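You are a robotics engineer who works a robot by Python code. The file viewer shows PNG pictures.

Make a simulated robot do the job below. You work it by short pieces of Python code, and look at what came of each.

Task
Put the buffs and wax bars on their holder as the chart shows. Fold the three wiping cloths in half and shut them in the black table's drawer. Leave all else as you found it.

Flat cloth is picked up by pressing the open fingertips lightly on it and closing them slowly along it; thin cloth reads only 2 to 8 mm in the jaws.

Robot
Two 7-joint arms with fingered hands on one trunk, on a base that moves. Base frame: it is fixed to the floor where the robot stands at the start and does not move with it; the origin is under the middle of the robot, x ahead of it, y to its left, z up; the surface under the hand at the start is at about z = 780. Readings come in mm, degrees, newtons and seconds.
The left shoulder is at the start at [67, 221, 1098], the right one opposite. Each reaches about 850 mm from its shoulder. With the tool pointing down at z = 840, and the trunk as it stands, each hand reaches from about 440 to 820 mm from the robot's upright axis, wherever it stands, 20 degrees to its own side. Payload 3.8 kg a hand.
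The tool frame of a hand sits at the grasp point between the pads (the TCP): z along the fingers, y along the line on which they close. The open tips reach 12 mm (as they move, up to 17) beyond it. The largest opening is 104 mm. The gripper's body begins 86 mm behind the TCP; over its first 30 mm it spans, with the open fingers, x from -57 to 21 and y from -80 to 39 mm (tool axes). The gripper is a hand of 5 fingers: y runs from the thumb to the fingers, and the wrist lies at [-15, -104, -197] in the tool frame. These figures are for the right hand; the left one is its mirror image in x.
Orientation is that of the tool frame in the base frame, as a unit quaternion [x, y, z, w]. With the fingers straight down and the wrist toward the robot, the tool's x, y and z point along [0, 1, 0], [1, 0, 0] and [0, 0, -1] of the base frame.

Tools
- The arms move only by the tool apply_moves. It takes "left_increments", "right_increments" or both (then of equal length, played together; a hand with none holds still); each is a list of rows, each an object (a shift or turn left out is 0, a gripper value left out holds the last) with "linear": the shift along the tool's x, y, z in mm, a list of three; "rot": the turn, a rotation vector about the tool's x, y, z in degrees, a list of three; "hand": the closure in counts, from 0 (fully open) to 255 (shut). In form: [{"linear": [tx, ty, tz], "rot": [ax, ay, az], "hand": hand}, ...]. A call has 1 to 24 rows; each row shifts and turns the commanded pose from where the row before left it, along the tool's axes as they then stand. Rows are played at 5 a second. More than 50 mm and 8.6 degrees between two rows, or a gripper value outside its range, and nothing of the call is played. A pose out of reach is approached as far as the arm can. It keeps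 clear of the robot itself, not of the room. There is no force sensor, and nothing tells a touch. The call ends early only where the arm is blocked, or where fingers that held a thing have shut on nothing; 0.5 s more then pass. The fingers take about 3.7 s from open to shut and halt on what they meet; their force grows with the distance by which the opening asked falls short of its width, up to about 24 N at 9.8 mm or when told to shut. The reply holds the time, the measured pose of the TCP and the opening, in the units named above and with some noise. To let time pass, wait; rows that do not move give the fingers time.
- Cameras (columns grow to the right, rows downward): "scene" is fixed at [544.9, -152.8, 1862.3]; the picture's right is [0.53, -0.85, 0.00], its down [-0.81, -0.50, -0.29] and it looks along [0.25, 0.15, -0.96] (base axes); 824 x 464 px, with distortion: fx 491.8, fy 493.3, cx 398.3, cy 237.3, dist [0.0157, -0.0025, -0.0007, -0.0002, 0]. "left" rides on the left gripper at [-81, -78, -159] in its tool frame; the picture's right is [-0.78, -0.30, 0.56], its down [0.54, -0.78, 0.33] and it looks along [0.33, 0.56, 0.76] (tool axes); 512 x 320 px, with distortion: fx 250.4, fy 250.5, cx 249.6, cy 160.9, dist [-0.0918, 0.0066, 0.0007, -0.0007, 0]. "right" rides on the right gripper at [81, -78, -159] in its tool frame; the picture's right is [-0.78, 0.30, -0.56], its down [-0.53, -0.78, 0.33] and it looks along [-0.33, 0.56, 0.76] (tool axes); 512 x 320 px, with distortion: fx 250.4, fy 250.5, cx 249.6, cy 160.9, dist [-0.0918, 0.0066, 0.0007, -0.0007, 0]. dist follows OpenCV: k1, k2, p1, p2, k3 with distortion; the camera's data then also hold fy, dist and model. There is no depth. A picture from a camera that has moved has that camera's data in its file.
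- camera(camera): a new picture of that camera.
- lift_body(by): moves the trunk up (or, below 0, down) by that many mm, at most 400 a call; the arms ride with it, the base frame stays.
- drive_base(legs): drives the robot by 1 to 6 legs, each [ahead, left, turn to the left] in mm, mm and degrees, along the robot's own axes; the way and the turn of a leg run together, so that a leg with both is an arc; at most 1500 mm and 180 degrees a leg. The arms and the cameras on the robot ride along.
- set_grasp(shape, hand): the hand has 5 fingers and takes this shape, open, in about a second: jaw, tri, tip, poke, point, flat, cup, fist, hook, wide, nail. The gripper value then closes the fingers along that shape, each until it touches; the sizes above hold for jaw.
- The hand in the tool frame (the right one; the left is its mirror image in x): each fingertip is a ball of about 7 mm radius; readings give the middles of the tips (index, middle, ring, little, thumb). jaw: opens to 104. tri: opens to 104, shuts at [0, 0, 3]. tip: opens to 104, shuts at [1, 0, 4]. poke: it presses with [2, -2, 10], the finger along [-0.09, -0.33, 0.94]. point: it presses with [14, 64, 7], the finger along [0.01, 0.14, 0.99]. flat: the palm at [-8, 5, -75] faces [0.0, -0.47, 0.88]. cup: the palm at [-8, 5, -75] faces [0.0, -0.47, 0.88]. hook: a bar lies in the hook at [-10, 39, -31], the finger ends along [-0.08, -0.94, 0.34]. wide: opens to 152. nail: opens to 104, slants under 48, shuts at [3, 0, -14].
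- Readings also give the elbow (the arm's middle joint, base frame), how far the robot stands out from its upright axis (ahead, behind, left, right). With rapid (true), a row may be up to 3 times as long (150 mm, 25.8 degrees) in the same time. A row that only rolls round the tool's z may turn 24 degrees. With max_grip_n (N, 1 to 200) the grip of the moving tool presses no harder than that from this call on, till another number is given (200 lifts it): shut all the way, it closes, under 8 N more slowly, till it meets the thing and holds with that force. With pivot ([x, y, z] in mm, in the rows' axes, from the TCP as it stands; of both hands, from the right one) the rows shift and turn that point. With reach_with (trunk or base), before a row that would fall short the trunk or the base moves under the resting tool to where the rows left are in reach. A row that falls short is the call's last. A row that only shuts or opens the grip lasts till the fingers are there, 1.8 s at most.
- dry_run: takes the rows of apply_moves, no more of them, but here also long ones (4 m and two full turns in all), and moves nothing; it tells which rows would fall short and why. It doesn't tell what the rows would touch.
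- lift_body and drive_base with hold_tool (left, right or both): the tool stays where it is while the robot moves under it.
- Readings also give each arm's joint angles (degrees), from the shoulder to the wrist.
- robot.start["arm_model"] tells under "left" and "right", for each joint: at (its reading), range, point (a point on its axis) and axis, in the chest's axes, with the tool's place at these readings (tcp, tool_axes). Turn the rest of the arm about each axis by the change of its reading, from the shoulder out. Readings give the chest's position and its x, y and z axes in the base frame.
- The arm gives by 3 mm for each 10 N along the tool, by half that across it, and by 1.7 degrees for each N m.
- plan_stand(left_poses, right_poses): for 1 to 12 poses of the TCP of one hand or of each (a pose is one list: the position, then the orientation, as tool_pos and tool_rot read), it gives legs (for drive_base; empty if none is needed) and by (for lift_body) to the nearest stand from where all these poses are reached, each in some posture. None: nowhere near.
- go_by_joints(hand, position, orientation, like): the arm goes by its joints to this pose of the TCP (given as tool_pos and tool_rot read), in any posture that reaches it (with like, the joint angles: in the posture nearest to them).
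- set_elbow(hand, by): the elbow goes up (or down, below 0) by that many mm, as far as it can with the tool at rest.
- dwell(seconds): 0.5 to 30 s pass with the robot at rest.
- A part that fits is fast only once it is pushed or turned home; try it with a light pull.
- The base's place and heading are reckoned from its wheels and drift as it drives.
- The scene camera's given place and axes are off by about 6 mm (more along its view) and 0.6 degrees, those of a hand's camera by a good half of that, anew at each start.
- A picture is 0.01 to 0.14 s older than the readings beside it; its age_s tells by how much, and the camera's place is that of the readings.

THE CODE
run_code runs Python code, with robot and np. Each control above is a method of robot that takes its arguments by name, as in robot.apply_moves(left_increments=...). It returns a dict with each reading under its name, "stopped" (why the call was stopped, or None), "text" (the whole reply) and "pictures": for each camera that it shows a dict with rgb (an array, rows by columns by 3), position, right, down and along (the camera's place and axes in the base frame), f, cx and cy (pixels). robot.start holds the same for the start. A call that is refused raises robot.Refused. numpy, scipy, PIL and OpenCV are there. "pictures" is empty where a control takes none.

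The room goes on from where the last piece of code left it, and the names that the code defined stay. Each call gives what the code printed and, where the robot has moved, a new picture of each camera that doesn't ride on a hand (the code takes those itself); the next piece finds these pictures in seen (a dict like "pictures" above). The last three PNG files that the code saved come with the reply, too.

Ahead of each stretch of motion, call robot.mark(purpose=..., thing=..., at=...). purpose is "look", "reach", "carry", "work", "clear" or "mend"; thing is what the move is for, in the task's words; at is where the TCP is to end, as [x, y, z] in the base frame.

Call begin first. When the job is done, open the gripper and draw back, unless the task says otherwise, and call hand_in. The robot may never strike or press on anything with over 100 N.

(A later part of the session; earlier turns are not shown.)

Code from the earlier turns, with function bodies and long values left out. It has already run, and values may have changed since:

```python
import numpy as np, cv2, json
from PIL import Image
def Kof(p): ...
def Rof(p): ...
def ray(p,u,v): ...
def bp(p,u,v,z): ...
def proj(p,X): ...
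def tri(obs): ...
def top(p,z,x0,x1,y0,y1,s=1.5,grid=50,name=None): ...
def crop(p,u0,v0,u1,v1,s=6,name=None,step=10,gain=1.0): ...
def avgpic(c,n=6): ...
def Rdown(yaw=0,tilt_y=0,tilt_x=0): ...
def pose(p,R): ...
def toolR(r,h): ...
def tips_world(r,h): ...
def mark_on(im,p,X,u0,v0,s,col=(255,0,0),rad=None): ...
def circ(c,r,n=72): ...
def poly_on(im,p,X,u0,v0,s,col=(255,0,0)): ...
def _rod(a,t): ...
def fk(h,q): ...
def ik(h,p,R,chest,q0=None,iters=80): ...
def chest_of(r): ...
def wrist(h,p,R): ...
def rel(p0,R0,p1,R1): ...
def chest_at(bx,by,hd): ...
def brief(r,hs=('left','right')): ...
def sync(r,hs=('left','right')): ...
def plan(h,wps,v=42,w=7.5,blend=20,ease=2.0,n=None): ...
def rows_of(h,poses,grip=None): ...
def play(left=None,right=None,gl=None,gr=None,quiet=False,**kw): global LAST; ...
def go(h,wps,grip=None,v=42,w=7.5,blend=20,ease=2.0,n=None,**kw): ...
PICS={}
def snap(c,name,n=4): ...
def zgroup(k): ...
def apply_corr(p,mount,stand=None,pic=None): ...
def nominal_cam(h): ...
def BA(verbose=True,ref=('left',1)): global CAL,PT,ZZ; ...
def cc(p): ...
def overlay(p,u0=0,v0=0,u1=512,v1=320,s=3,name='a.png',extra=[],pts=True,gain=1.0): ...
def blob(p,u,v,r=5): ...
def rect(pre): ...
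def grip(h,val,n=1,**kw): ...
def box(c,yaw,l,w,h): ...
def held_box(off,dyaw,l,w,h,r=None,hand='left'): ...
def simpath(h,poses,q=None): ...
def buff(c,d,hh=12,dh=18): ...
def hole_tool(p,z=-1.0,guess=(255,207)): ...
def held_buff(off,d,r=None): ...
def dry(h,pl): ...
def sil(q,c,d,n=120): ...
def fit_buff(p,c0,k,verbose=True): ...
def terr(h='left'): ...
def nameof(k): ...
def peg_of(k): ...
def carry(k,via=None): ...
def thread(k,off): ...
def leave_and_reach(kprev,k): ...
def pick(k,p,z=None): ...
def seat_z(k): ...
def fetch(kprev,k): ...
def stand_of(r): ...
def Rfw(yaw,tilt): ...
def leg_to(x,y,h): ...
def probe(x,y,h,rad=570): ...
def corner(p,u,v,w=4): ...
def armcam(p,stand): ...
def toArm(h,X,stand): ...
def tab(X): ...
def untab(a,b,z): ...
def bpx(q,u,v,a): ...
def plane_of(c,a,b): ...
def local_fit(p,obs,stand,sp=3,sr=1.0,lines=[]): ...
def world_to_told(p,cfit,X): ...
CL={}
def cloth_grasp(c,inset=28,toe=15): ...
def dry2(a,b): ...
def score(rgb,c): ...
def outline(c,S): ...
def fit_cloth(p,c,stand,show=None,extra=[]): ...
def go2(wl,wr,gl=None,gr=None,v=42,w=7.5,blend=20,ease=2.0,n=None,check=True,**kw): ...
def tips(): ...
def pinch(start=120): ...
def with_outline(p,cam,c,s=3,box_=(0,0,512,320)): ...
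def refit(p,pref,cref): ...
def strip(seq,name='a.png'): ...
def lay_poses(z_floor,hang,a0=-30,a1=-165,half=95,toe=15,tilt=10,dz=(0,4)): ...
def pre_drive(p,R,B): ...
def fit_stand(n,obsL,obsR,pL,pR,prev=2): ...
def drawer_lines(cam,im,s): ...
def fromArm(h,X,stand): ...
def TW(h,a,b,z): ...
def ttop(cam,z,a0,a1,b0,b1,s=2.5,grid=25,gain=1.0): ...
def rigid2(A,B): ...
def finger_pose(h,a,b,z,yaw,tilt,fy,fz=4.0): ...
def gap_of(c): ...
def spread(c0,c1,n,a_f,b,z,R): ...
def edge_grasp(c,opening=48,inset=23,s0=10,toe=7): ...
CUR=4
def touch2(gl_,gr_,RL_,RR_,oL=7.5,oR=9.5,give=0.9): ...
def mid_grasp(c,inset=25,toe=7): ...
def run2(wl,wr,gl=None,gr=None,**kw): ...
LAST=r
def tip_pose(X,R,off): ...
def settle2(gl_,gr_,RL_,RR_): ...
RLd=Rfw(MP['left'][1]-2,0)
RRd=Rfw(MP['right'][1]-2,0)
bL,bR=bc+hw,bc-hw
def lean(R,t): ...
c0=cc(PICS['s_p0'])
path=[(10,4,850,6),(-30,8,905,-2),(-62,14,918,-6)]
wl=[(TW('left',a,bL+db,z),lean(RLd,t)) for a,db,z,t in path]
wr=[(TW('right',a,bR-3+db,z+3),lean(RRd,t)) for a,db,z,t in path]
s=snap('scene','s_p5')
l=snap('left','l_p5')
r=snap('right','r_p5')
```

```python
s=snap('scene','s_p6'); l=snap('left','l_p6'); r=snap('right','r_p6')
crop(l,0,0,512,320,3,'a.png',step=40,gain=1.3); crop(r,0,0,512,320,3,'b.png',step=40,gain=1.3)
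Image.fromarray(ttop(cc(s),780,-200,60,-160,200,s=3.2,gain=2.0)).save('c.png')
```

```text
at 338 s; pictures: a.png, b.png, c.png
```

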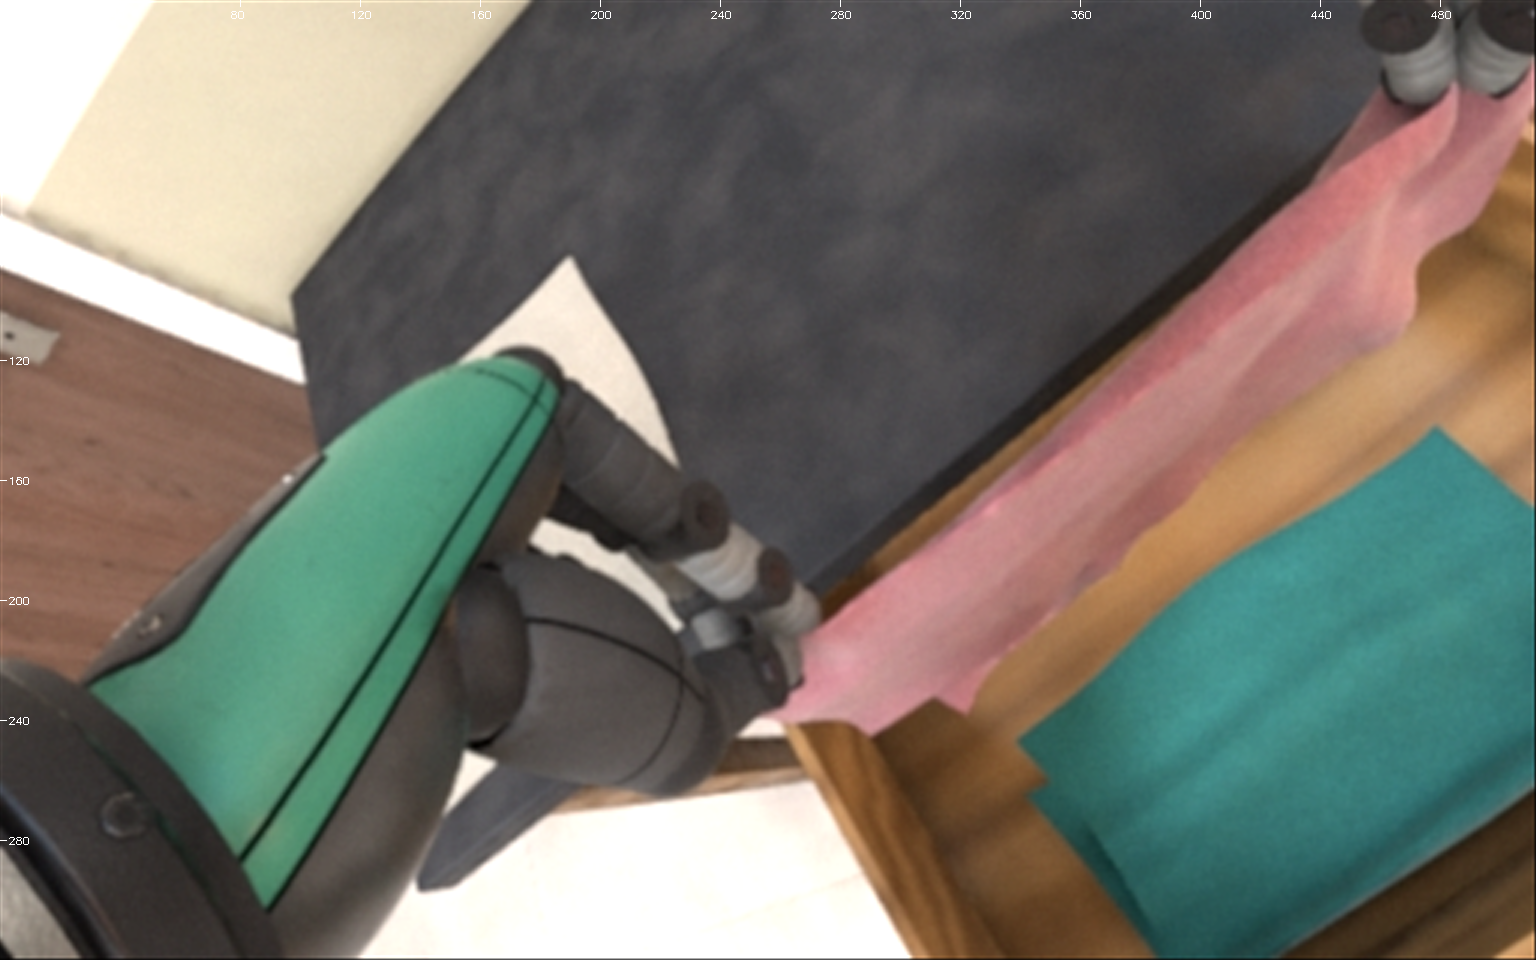

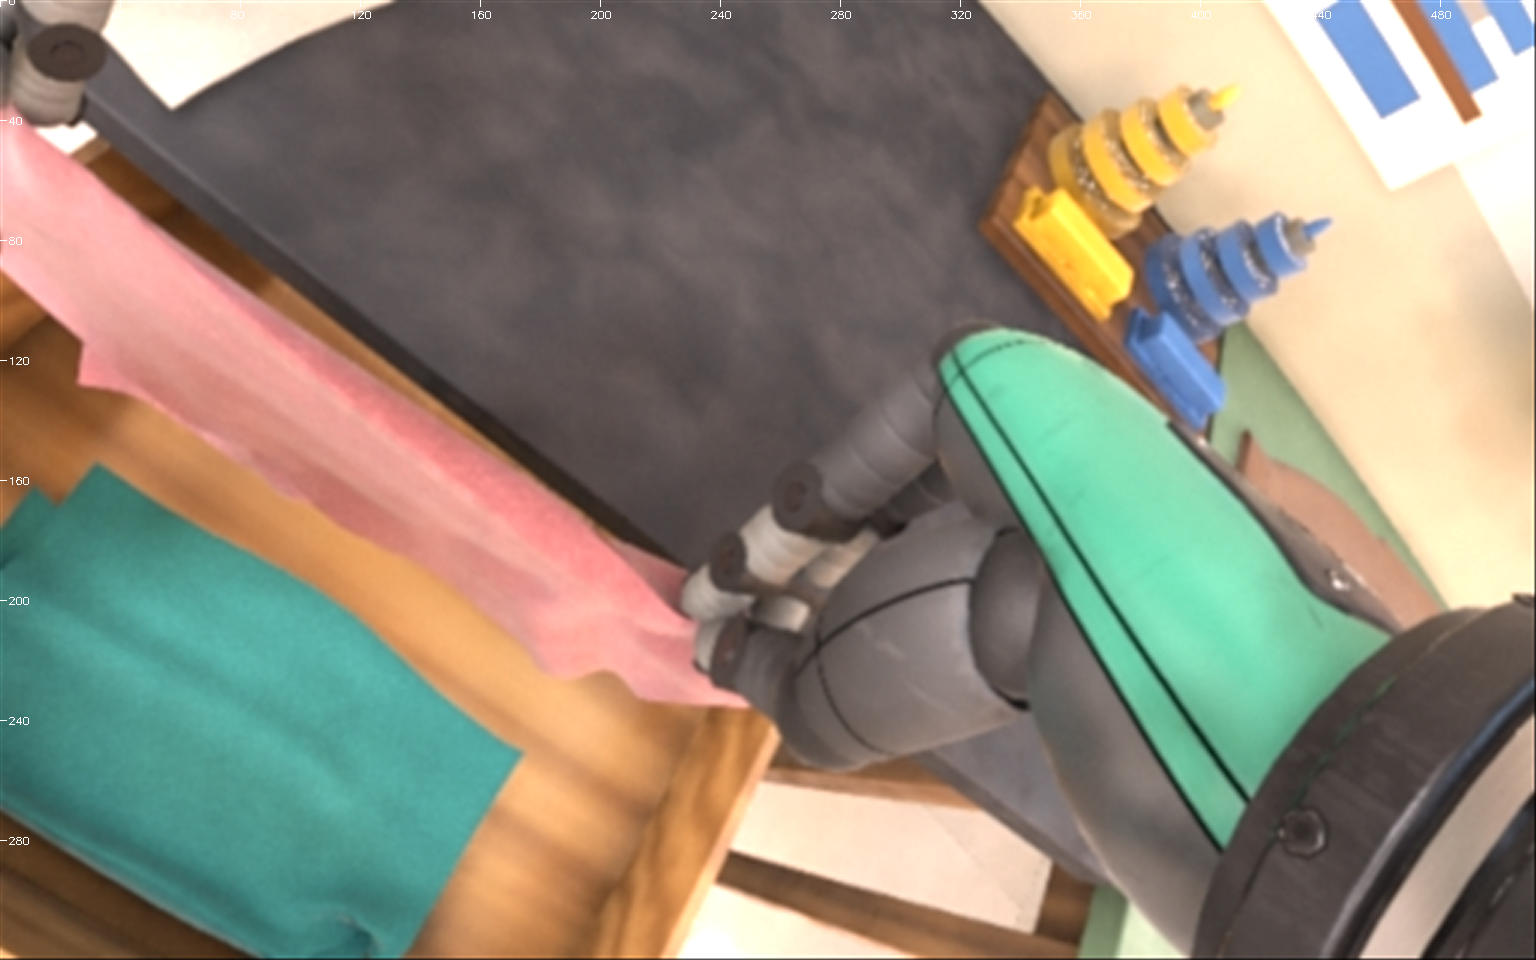

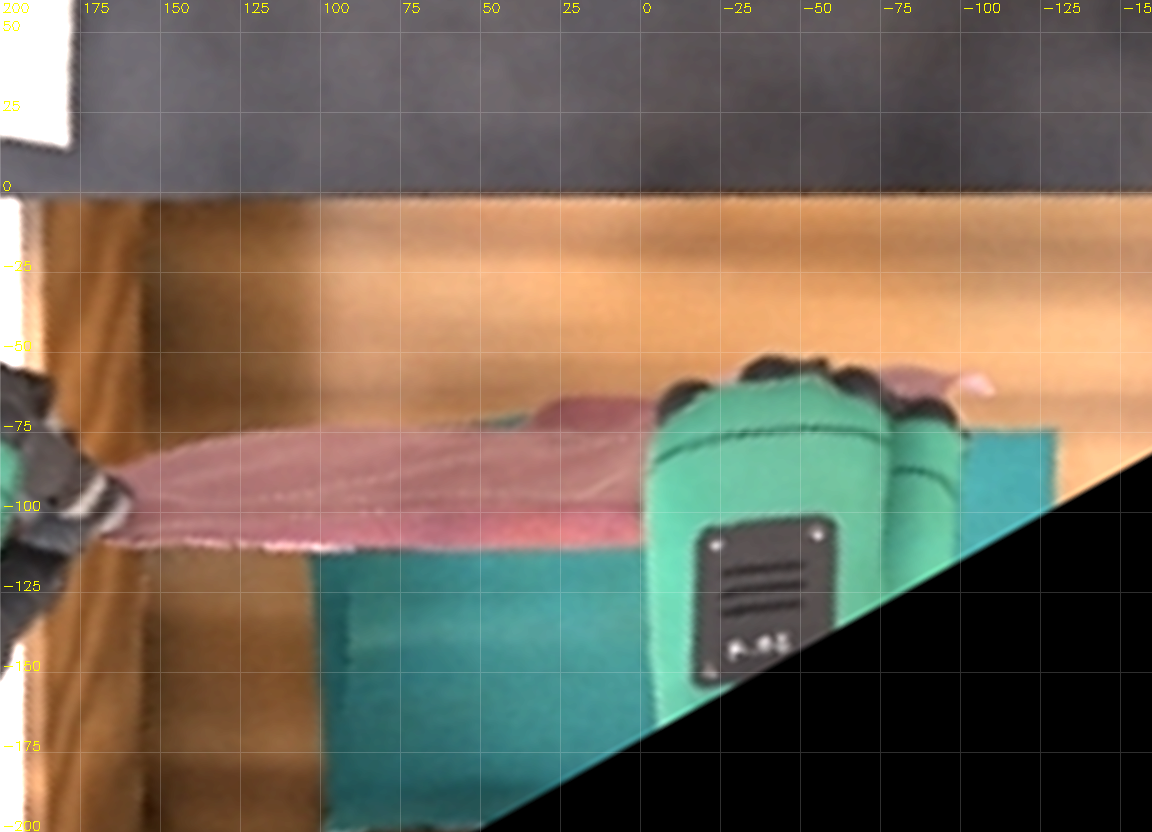

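```python
def two(path,dz=2.5):
    return [(TW('left',a,bL+db,z),lean(RLd,t)) for a,db,z,t in path],[(TW('right',a,bR-3+db,z+dz),lean(RRd,t)) for a,db,z,t in path]
for t0 in (-10,-16,-22):
    path=[(-130,14,880,t0*0.7),(-176,14,842,t0),(-168,14,815,t0),(-146,14,790,t0*0.8),(-168,14,783,t0*0.8)]
    wl,wr=two(path); n=14
    print(t0,dry2(plan('left',wl,25,7.5,8,2,n),plan('right',wr,25,7.5,8,2,n)))
cl,cr=armcam(PICS['l_p6'],CUR),armcam(PICS['r_p6'],CUR)
for (ul,vl),(ur,vr) in [((322,238),(26,128)),((468,110),(186,226)),((492,72),(213,232))]:
    X,e=tri([(cl,ul,vl),(cr,ur,vr)]); print(np.round(tab(X)),np.round(e,1))
```

```text
-10 True
-16 True
-22 True
[-87. 123. 768.] [1.7 1.7]
[-81. -76. 813.] [1.8 1.8]
[-80. -90. 860.] [2.3 2.3]
at 338 s; pictures: scene
```

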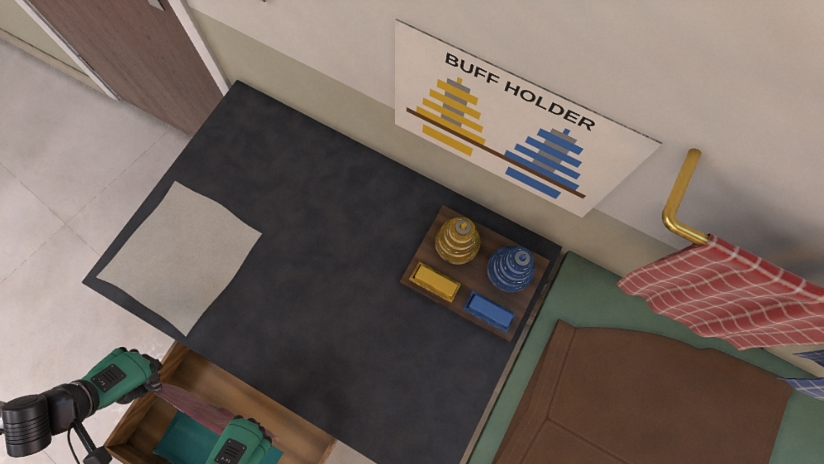

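```python
robot.mark(purpose='carry',thing='pink wiping cloth',at=[float(v) for v in TW('left',-80,123,698)])
path=[(-125,14,888,-8),(-170,14,850,-10),(-169,14,828,-10),(-143,14,800,-9),(-162,14,790,-9)]
wl,wr=two(path)
r=run2(wl,wr,gl=255,gr=255,v=13,ease=3,blend=6)
s=snap('scene','s_p7'); l=snap('left','l_p7',1); r=snap('right','r_p7',1)
crop(l,0,0,512,320,3,'a.png',step=40,gain=1.3); crop(r,0,0,512,320,3,'b.png',step=40,gain=1.3)
crop(s,90,330,350,464,6,'c.png',step=20,gain=1.4);
```

```text
t=342.7 stopped=None
 left pos [229.4 225.6 789.6] err [ 0.7 -0.4  1.1] rot err [-0.1 -0.1 -0.3] gap 0.0 elbow [36.1, 554.2, 956.0] q [44.1, 39.9, -67.2, 128.9, 23.7, -88.6, 65.5]
 right pos [240.7  22.2 794.4] err [-0.6  1.1  0.9] rot err [ 0.4 -0.  -0.2] gap 0.0 elbow [-43.9, -238.9, 910.9] q [4.5, 39.4, -22.9, 137.1, 19.7, -88.1, 38.2]
at 343 s; pictures: scene, a.png, b.png, c.png
```

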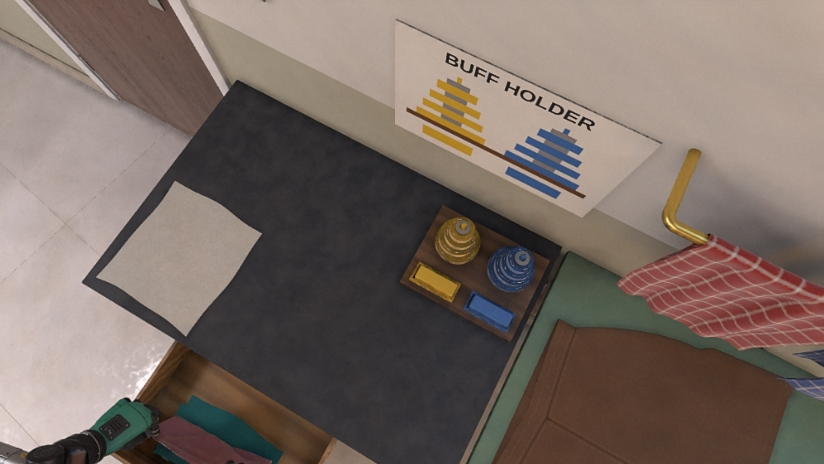

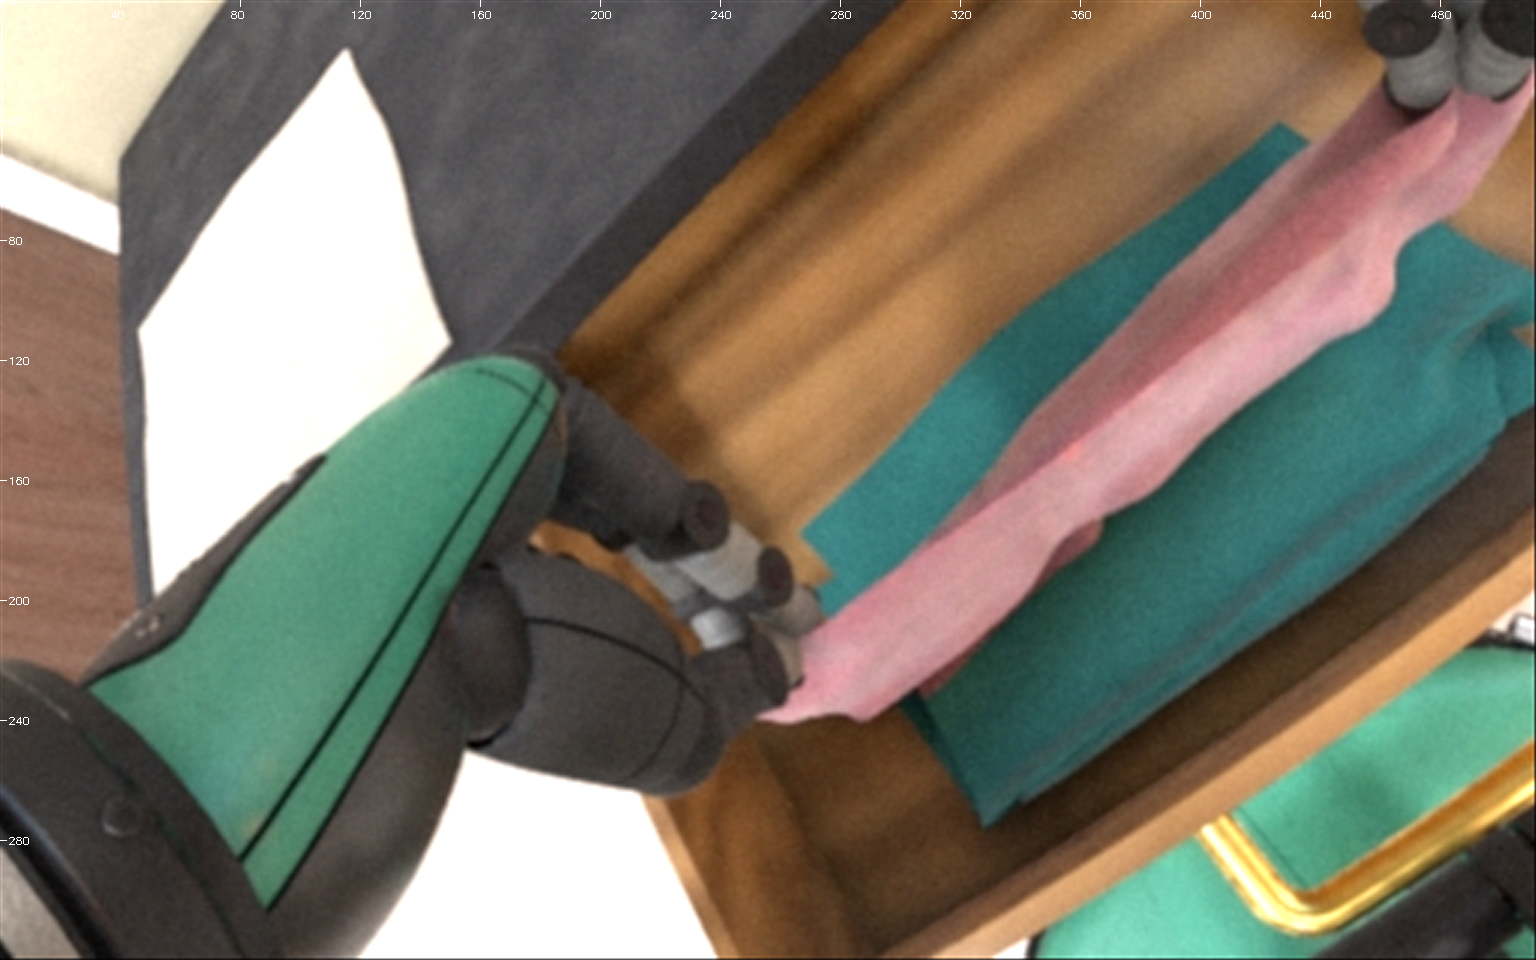

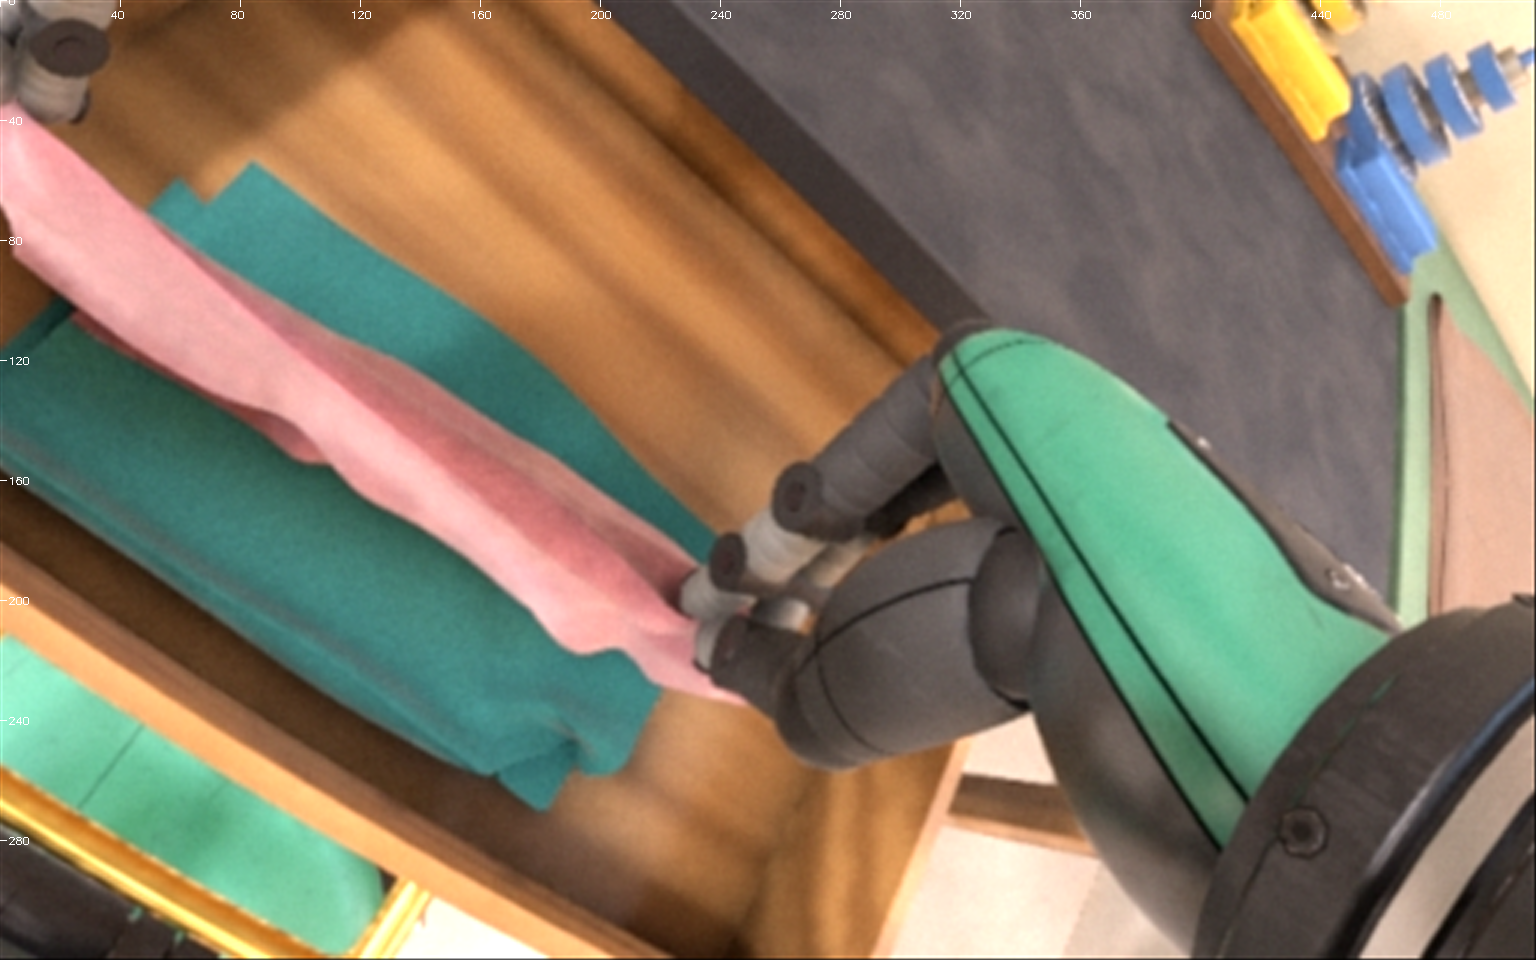

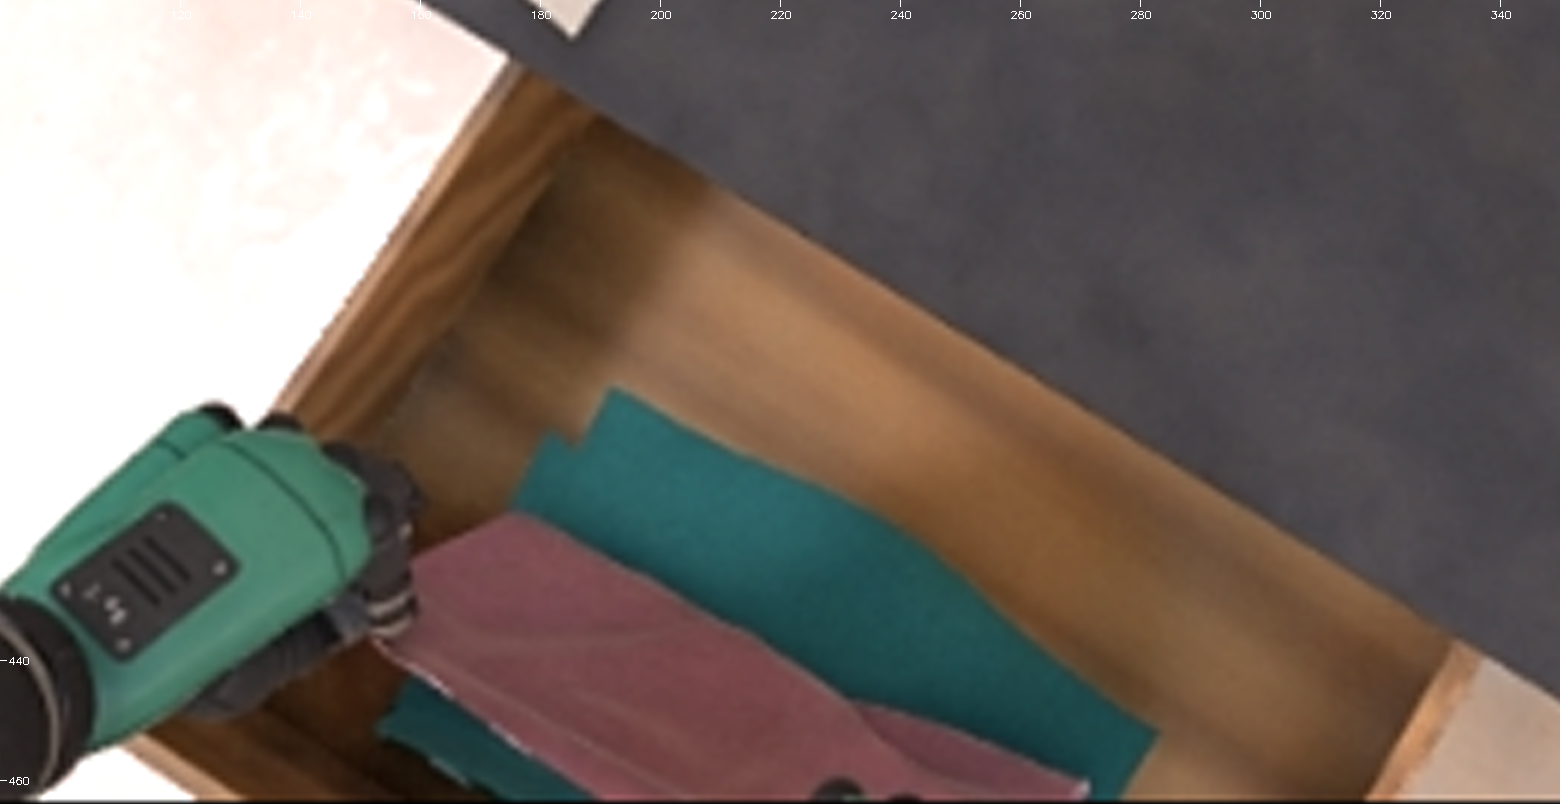

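```python
s=snap('scene','s_p8'); l=snap('left','l_p8'); r=snap('right','r_p8')
cl,cr=armcam(l,CUR),armcam(r,CUR)
Image.fromarray(np.hstack([ttop(cl,678,-260,-50,-150,200,s=2.2,gain=1.2),ttop(cr,678,-260,-50,-150,200,s=2.2,gain=1.2)])).save('a.png')
Image.fromarray(ttop(cc(s),678,-260,-50,-150,200,s=3.5,gain=1.8)).save('b.png')
crop(l,280,10,512,260,5,'c.png',step=20,gain=1.3)
brief(LAST)
for (ul,vl),(ur,vr) in [((308,232),(24,108)),((366,178),(102,154)),((460,102),(190,217)),((288,240),(4,84))]:
    X,e=tri([(cl,ul,vl),(cr,ur,vr)]); print(np.round(tab(X)),np.round(e,1))
```

```text
t=342.7 stopped=None
 left pos [229.4 225.6 789.6] err [ 0.7 -0.4  1.1] rot err [-0.1 -0.1 -0.3] gap 0.0 elbow [36.1, 554.2, 956.0] q [44.1, 39.9, -67.2, 128.9, 23.7, -88.6, 65.5]
 right pos [240.7  22.2 794.4] err [-0.6  1.1  0.9] rot err [ 0.4 -0.  -0.2] gap 0.0 elbow [-43.9, -238.9, 910.9] q [4.5, 39.4, -22.9, 137.1, 19.7, -88.1, 38.2]
[-184.  125.  677.] [2. 2.]
[-175.   40.  679.] [1.6 1.6]
[-178.  -71.  697.] [2.1 2.1]
[-182.  142.  701.] [1.7 1.7]
at 344 s; pictures: a.png, b.png, c.png
```

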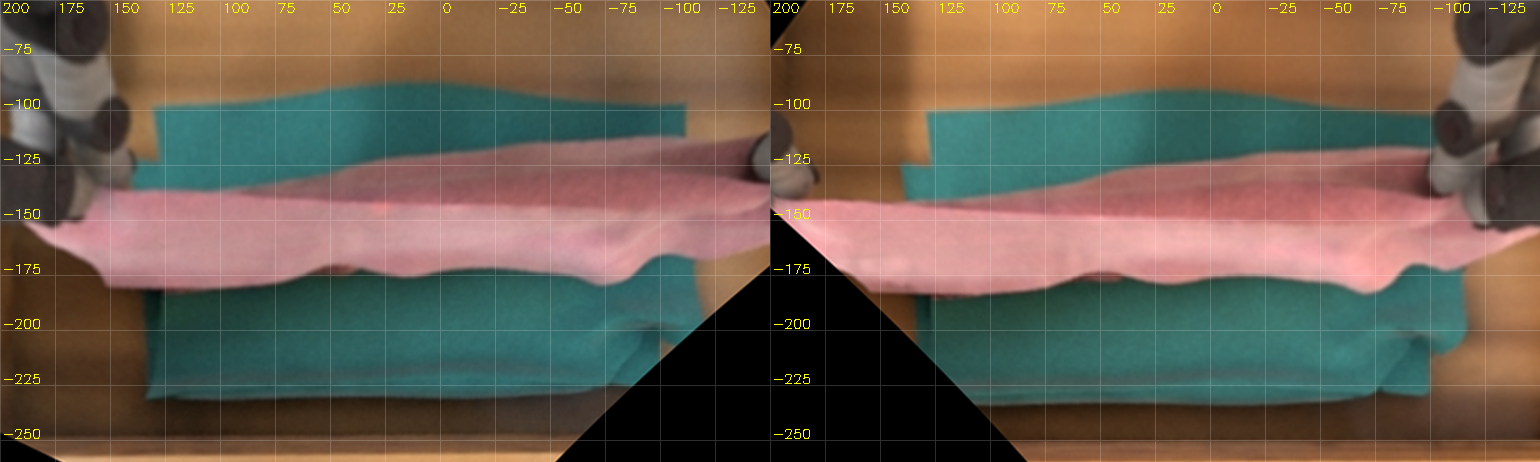

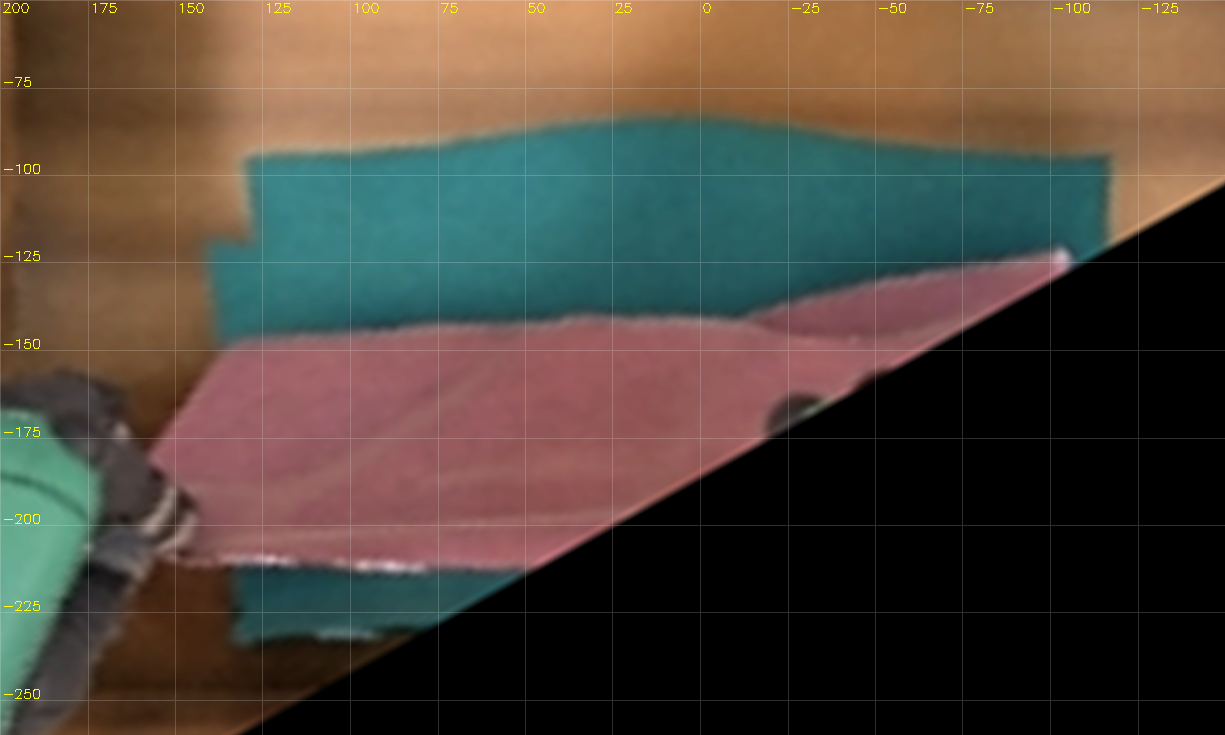

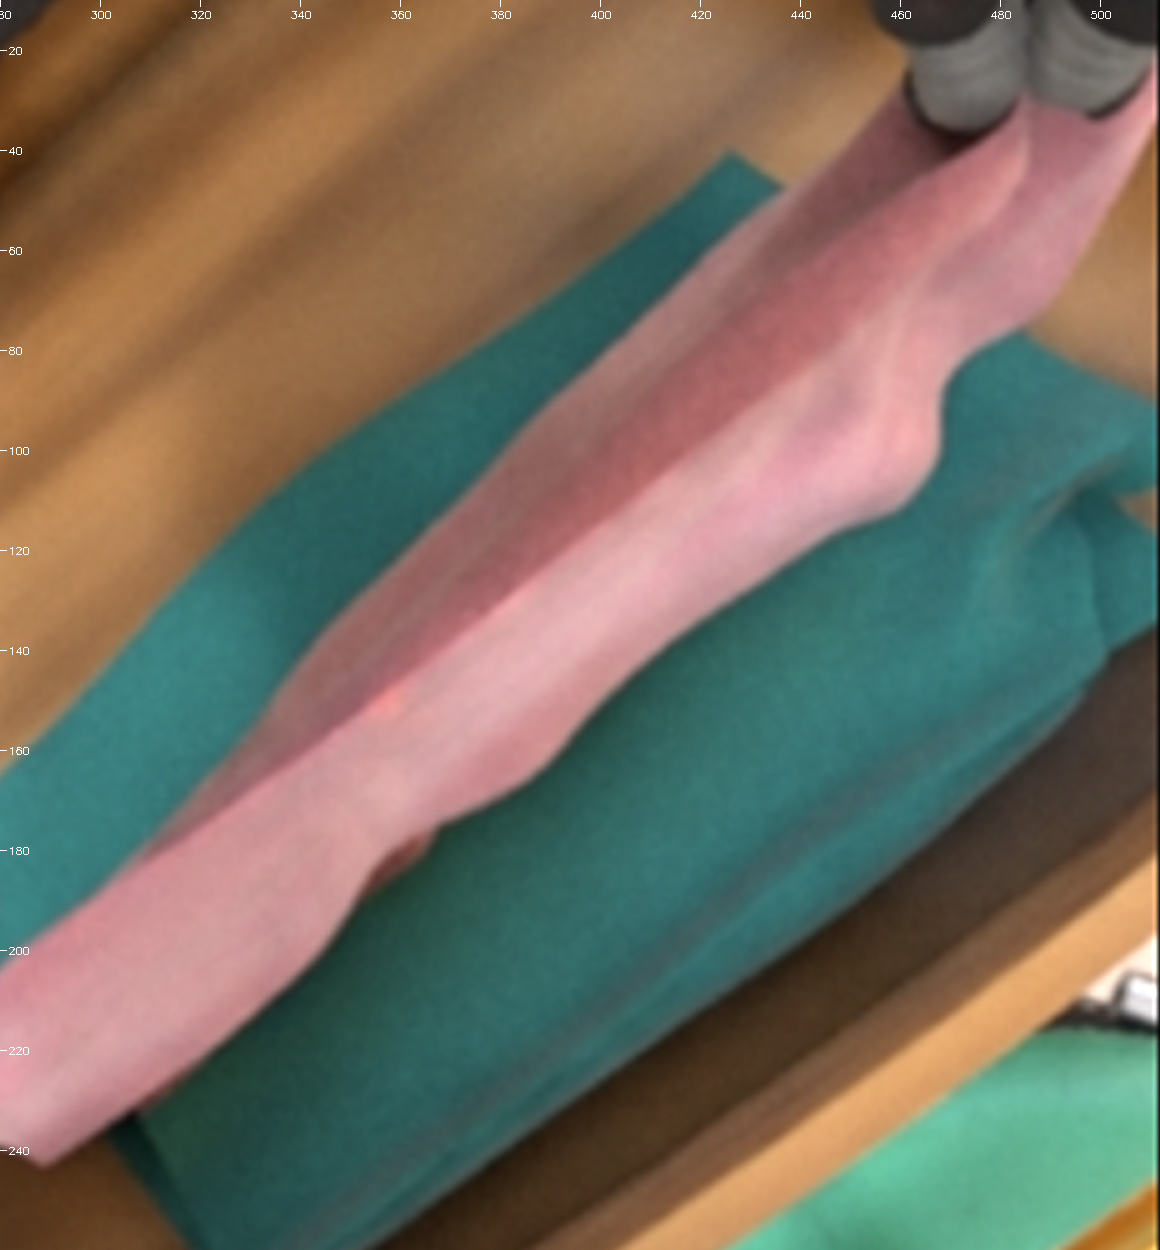

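```python
s=snap('scene','s_p8',12)
crop(s,215,425,295,464,16,'a.png',step=10,gain=2.0)
crop(PICS['s_p6'],225,410,305,464,16,'b.png',step=10,gain=2.0)
crop(PICS['r_p8'],150,150,300,260,9,'c.png',step=10,gain=1.3);
```

```text
at 344 s; pictures: a.png, b.png, c.png
```

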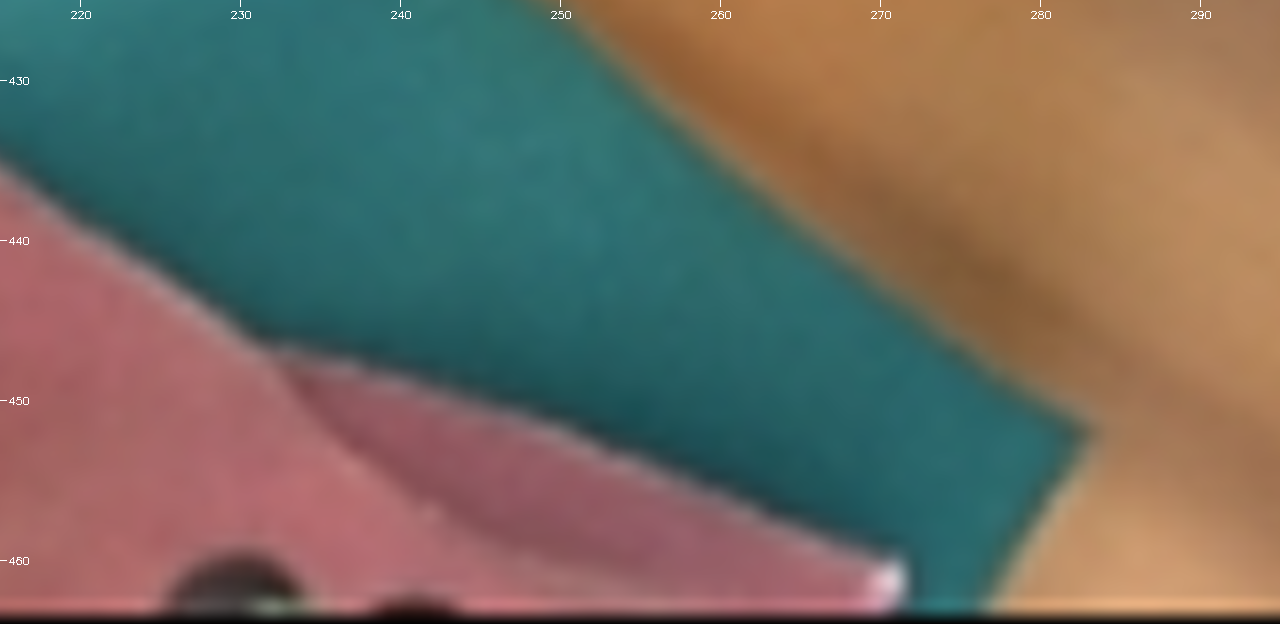

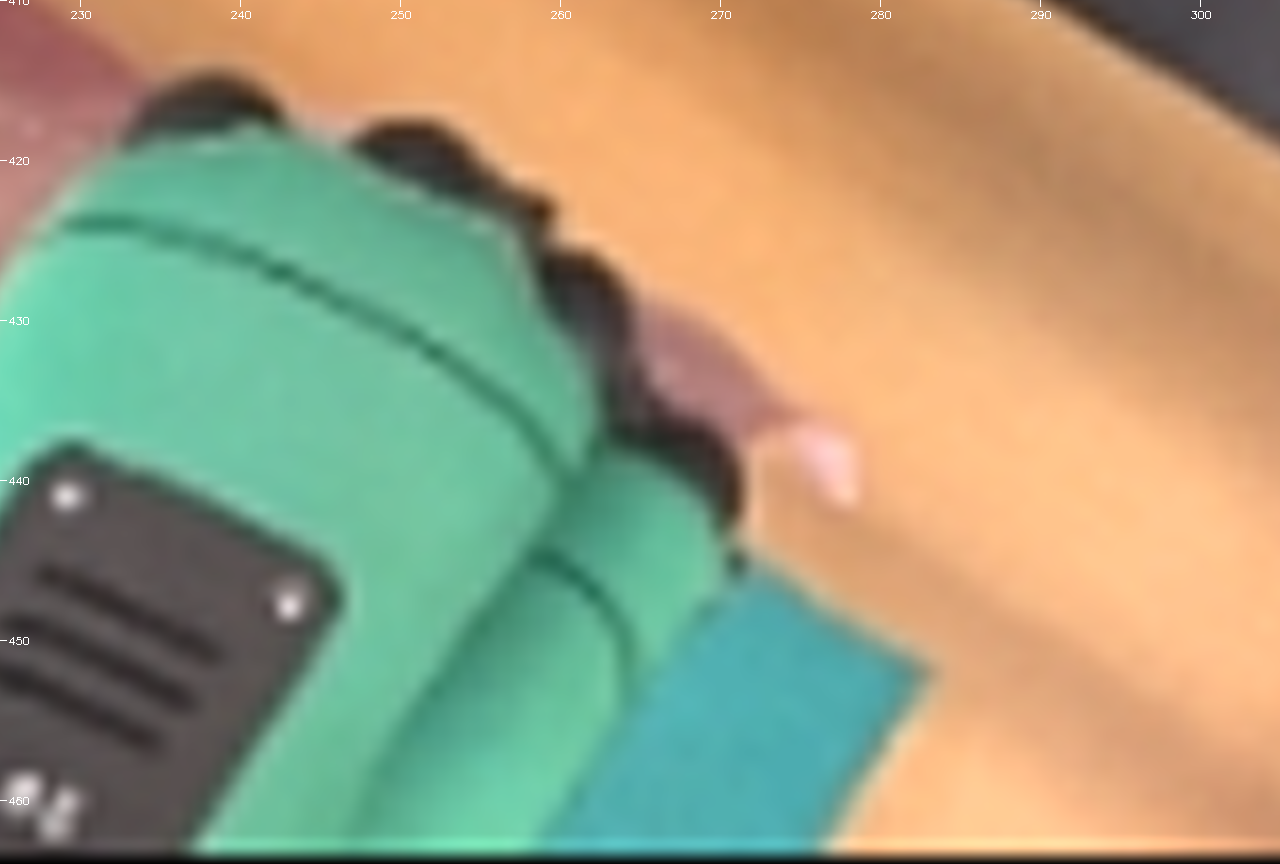

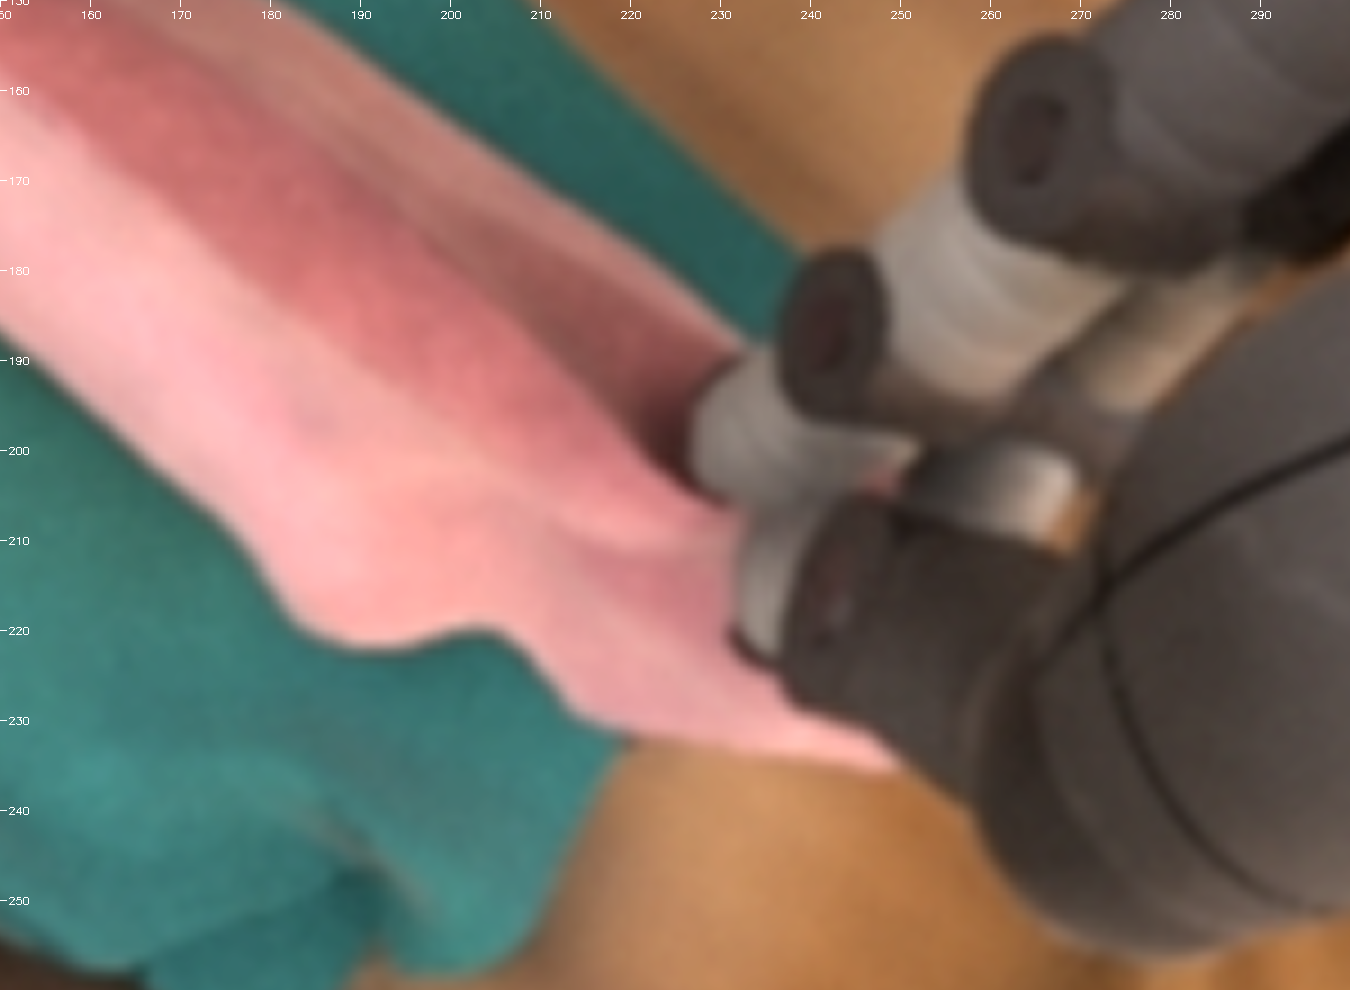

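```python
robot.mark(purpose='carry',thing='pink wiping cloth',at=[float(v) for v in TW('left',-92,121,703)])
pl=[(-161,12,772,-8),(-146,12,752,-6),(-118,12,725,-3),(-92,12,703,0)]
pr=[(-155,12,772,-8),(-140,12,752,-6),(-113,12,725,-3),(-88,12,703,0)]
wl,_=two(pl); _,wr=two(pr)
r=run2(wl,wr,gl=255,gr=255,v=15,ease=2,blend=8)
s=snap('scene','s_p9'); l=snap('left','l_p9'); r=snap('right','r_p9')
cl,cr=armcam(l,CUR),armcam(r,CUR)
crop(l,0,0,512,320,3,'a.png',step=40,gain=1.3); crop(r,0,0,512,320,3,'b.png',step=40,gain=1.3)
Image.fromarray(np.hstack([ttop(cl,682,-260,-30,-150,200,s=2.2,gain=1.2),ttop(cr,682,-260,-30,-150,200,s=2.2,gain=1.2)])).save('c.png')
```

```text
t=346.8 stopped=None
 left pos [299.3 227.4 702.6] err [ 0.7 -0.1  1.1] rot err [ 0.   0.2 -0.1] gap 0.0 elbow [35.2, 534.9, 938.0] q [41.9, 35.7, -72.5, 109.8, 9.1, -69.8, 66.2]
 right pos [315.6  24.1 707.1] err [0.1 1.  0.4] rot err [0.3 0.2 0.2] gap 0.0 elbow [-39.9, -217.0, 896.0] q [6.2, 34.7, -28.1, 117.0, 8.9, -64.8, 35.6]
at 347 s; pictures: scene, a.png, b.png, c.png
```

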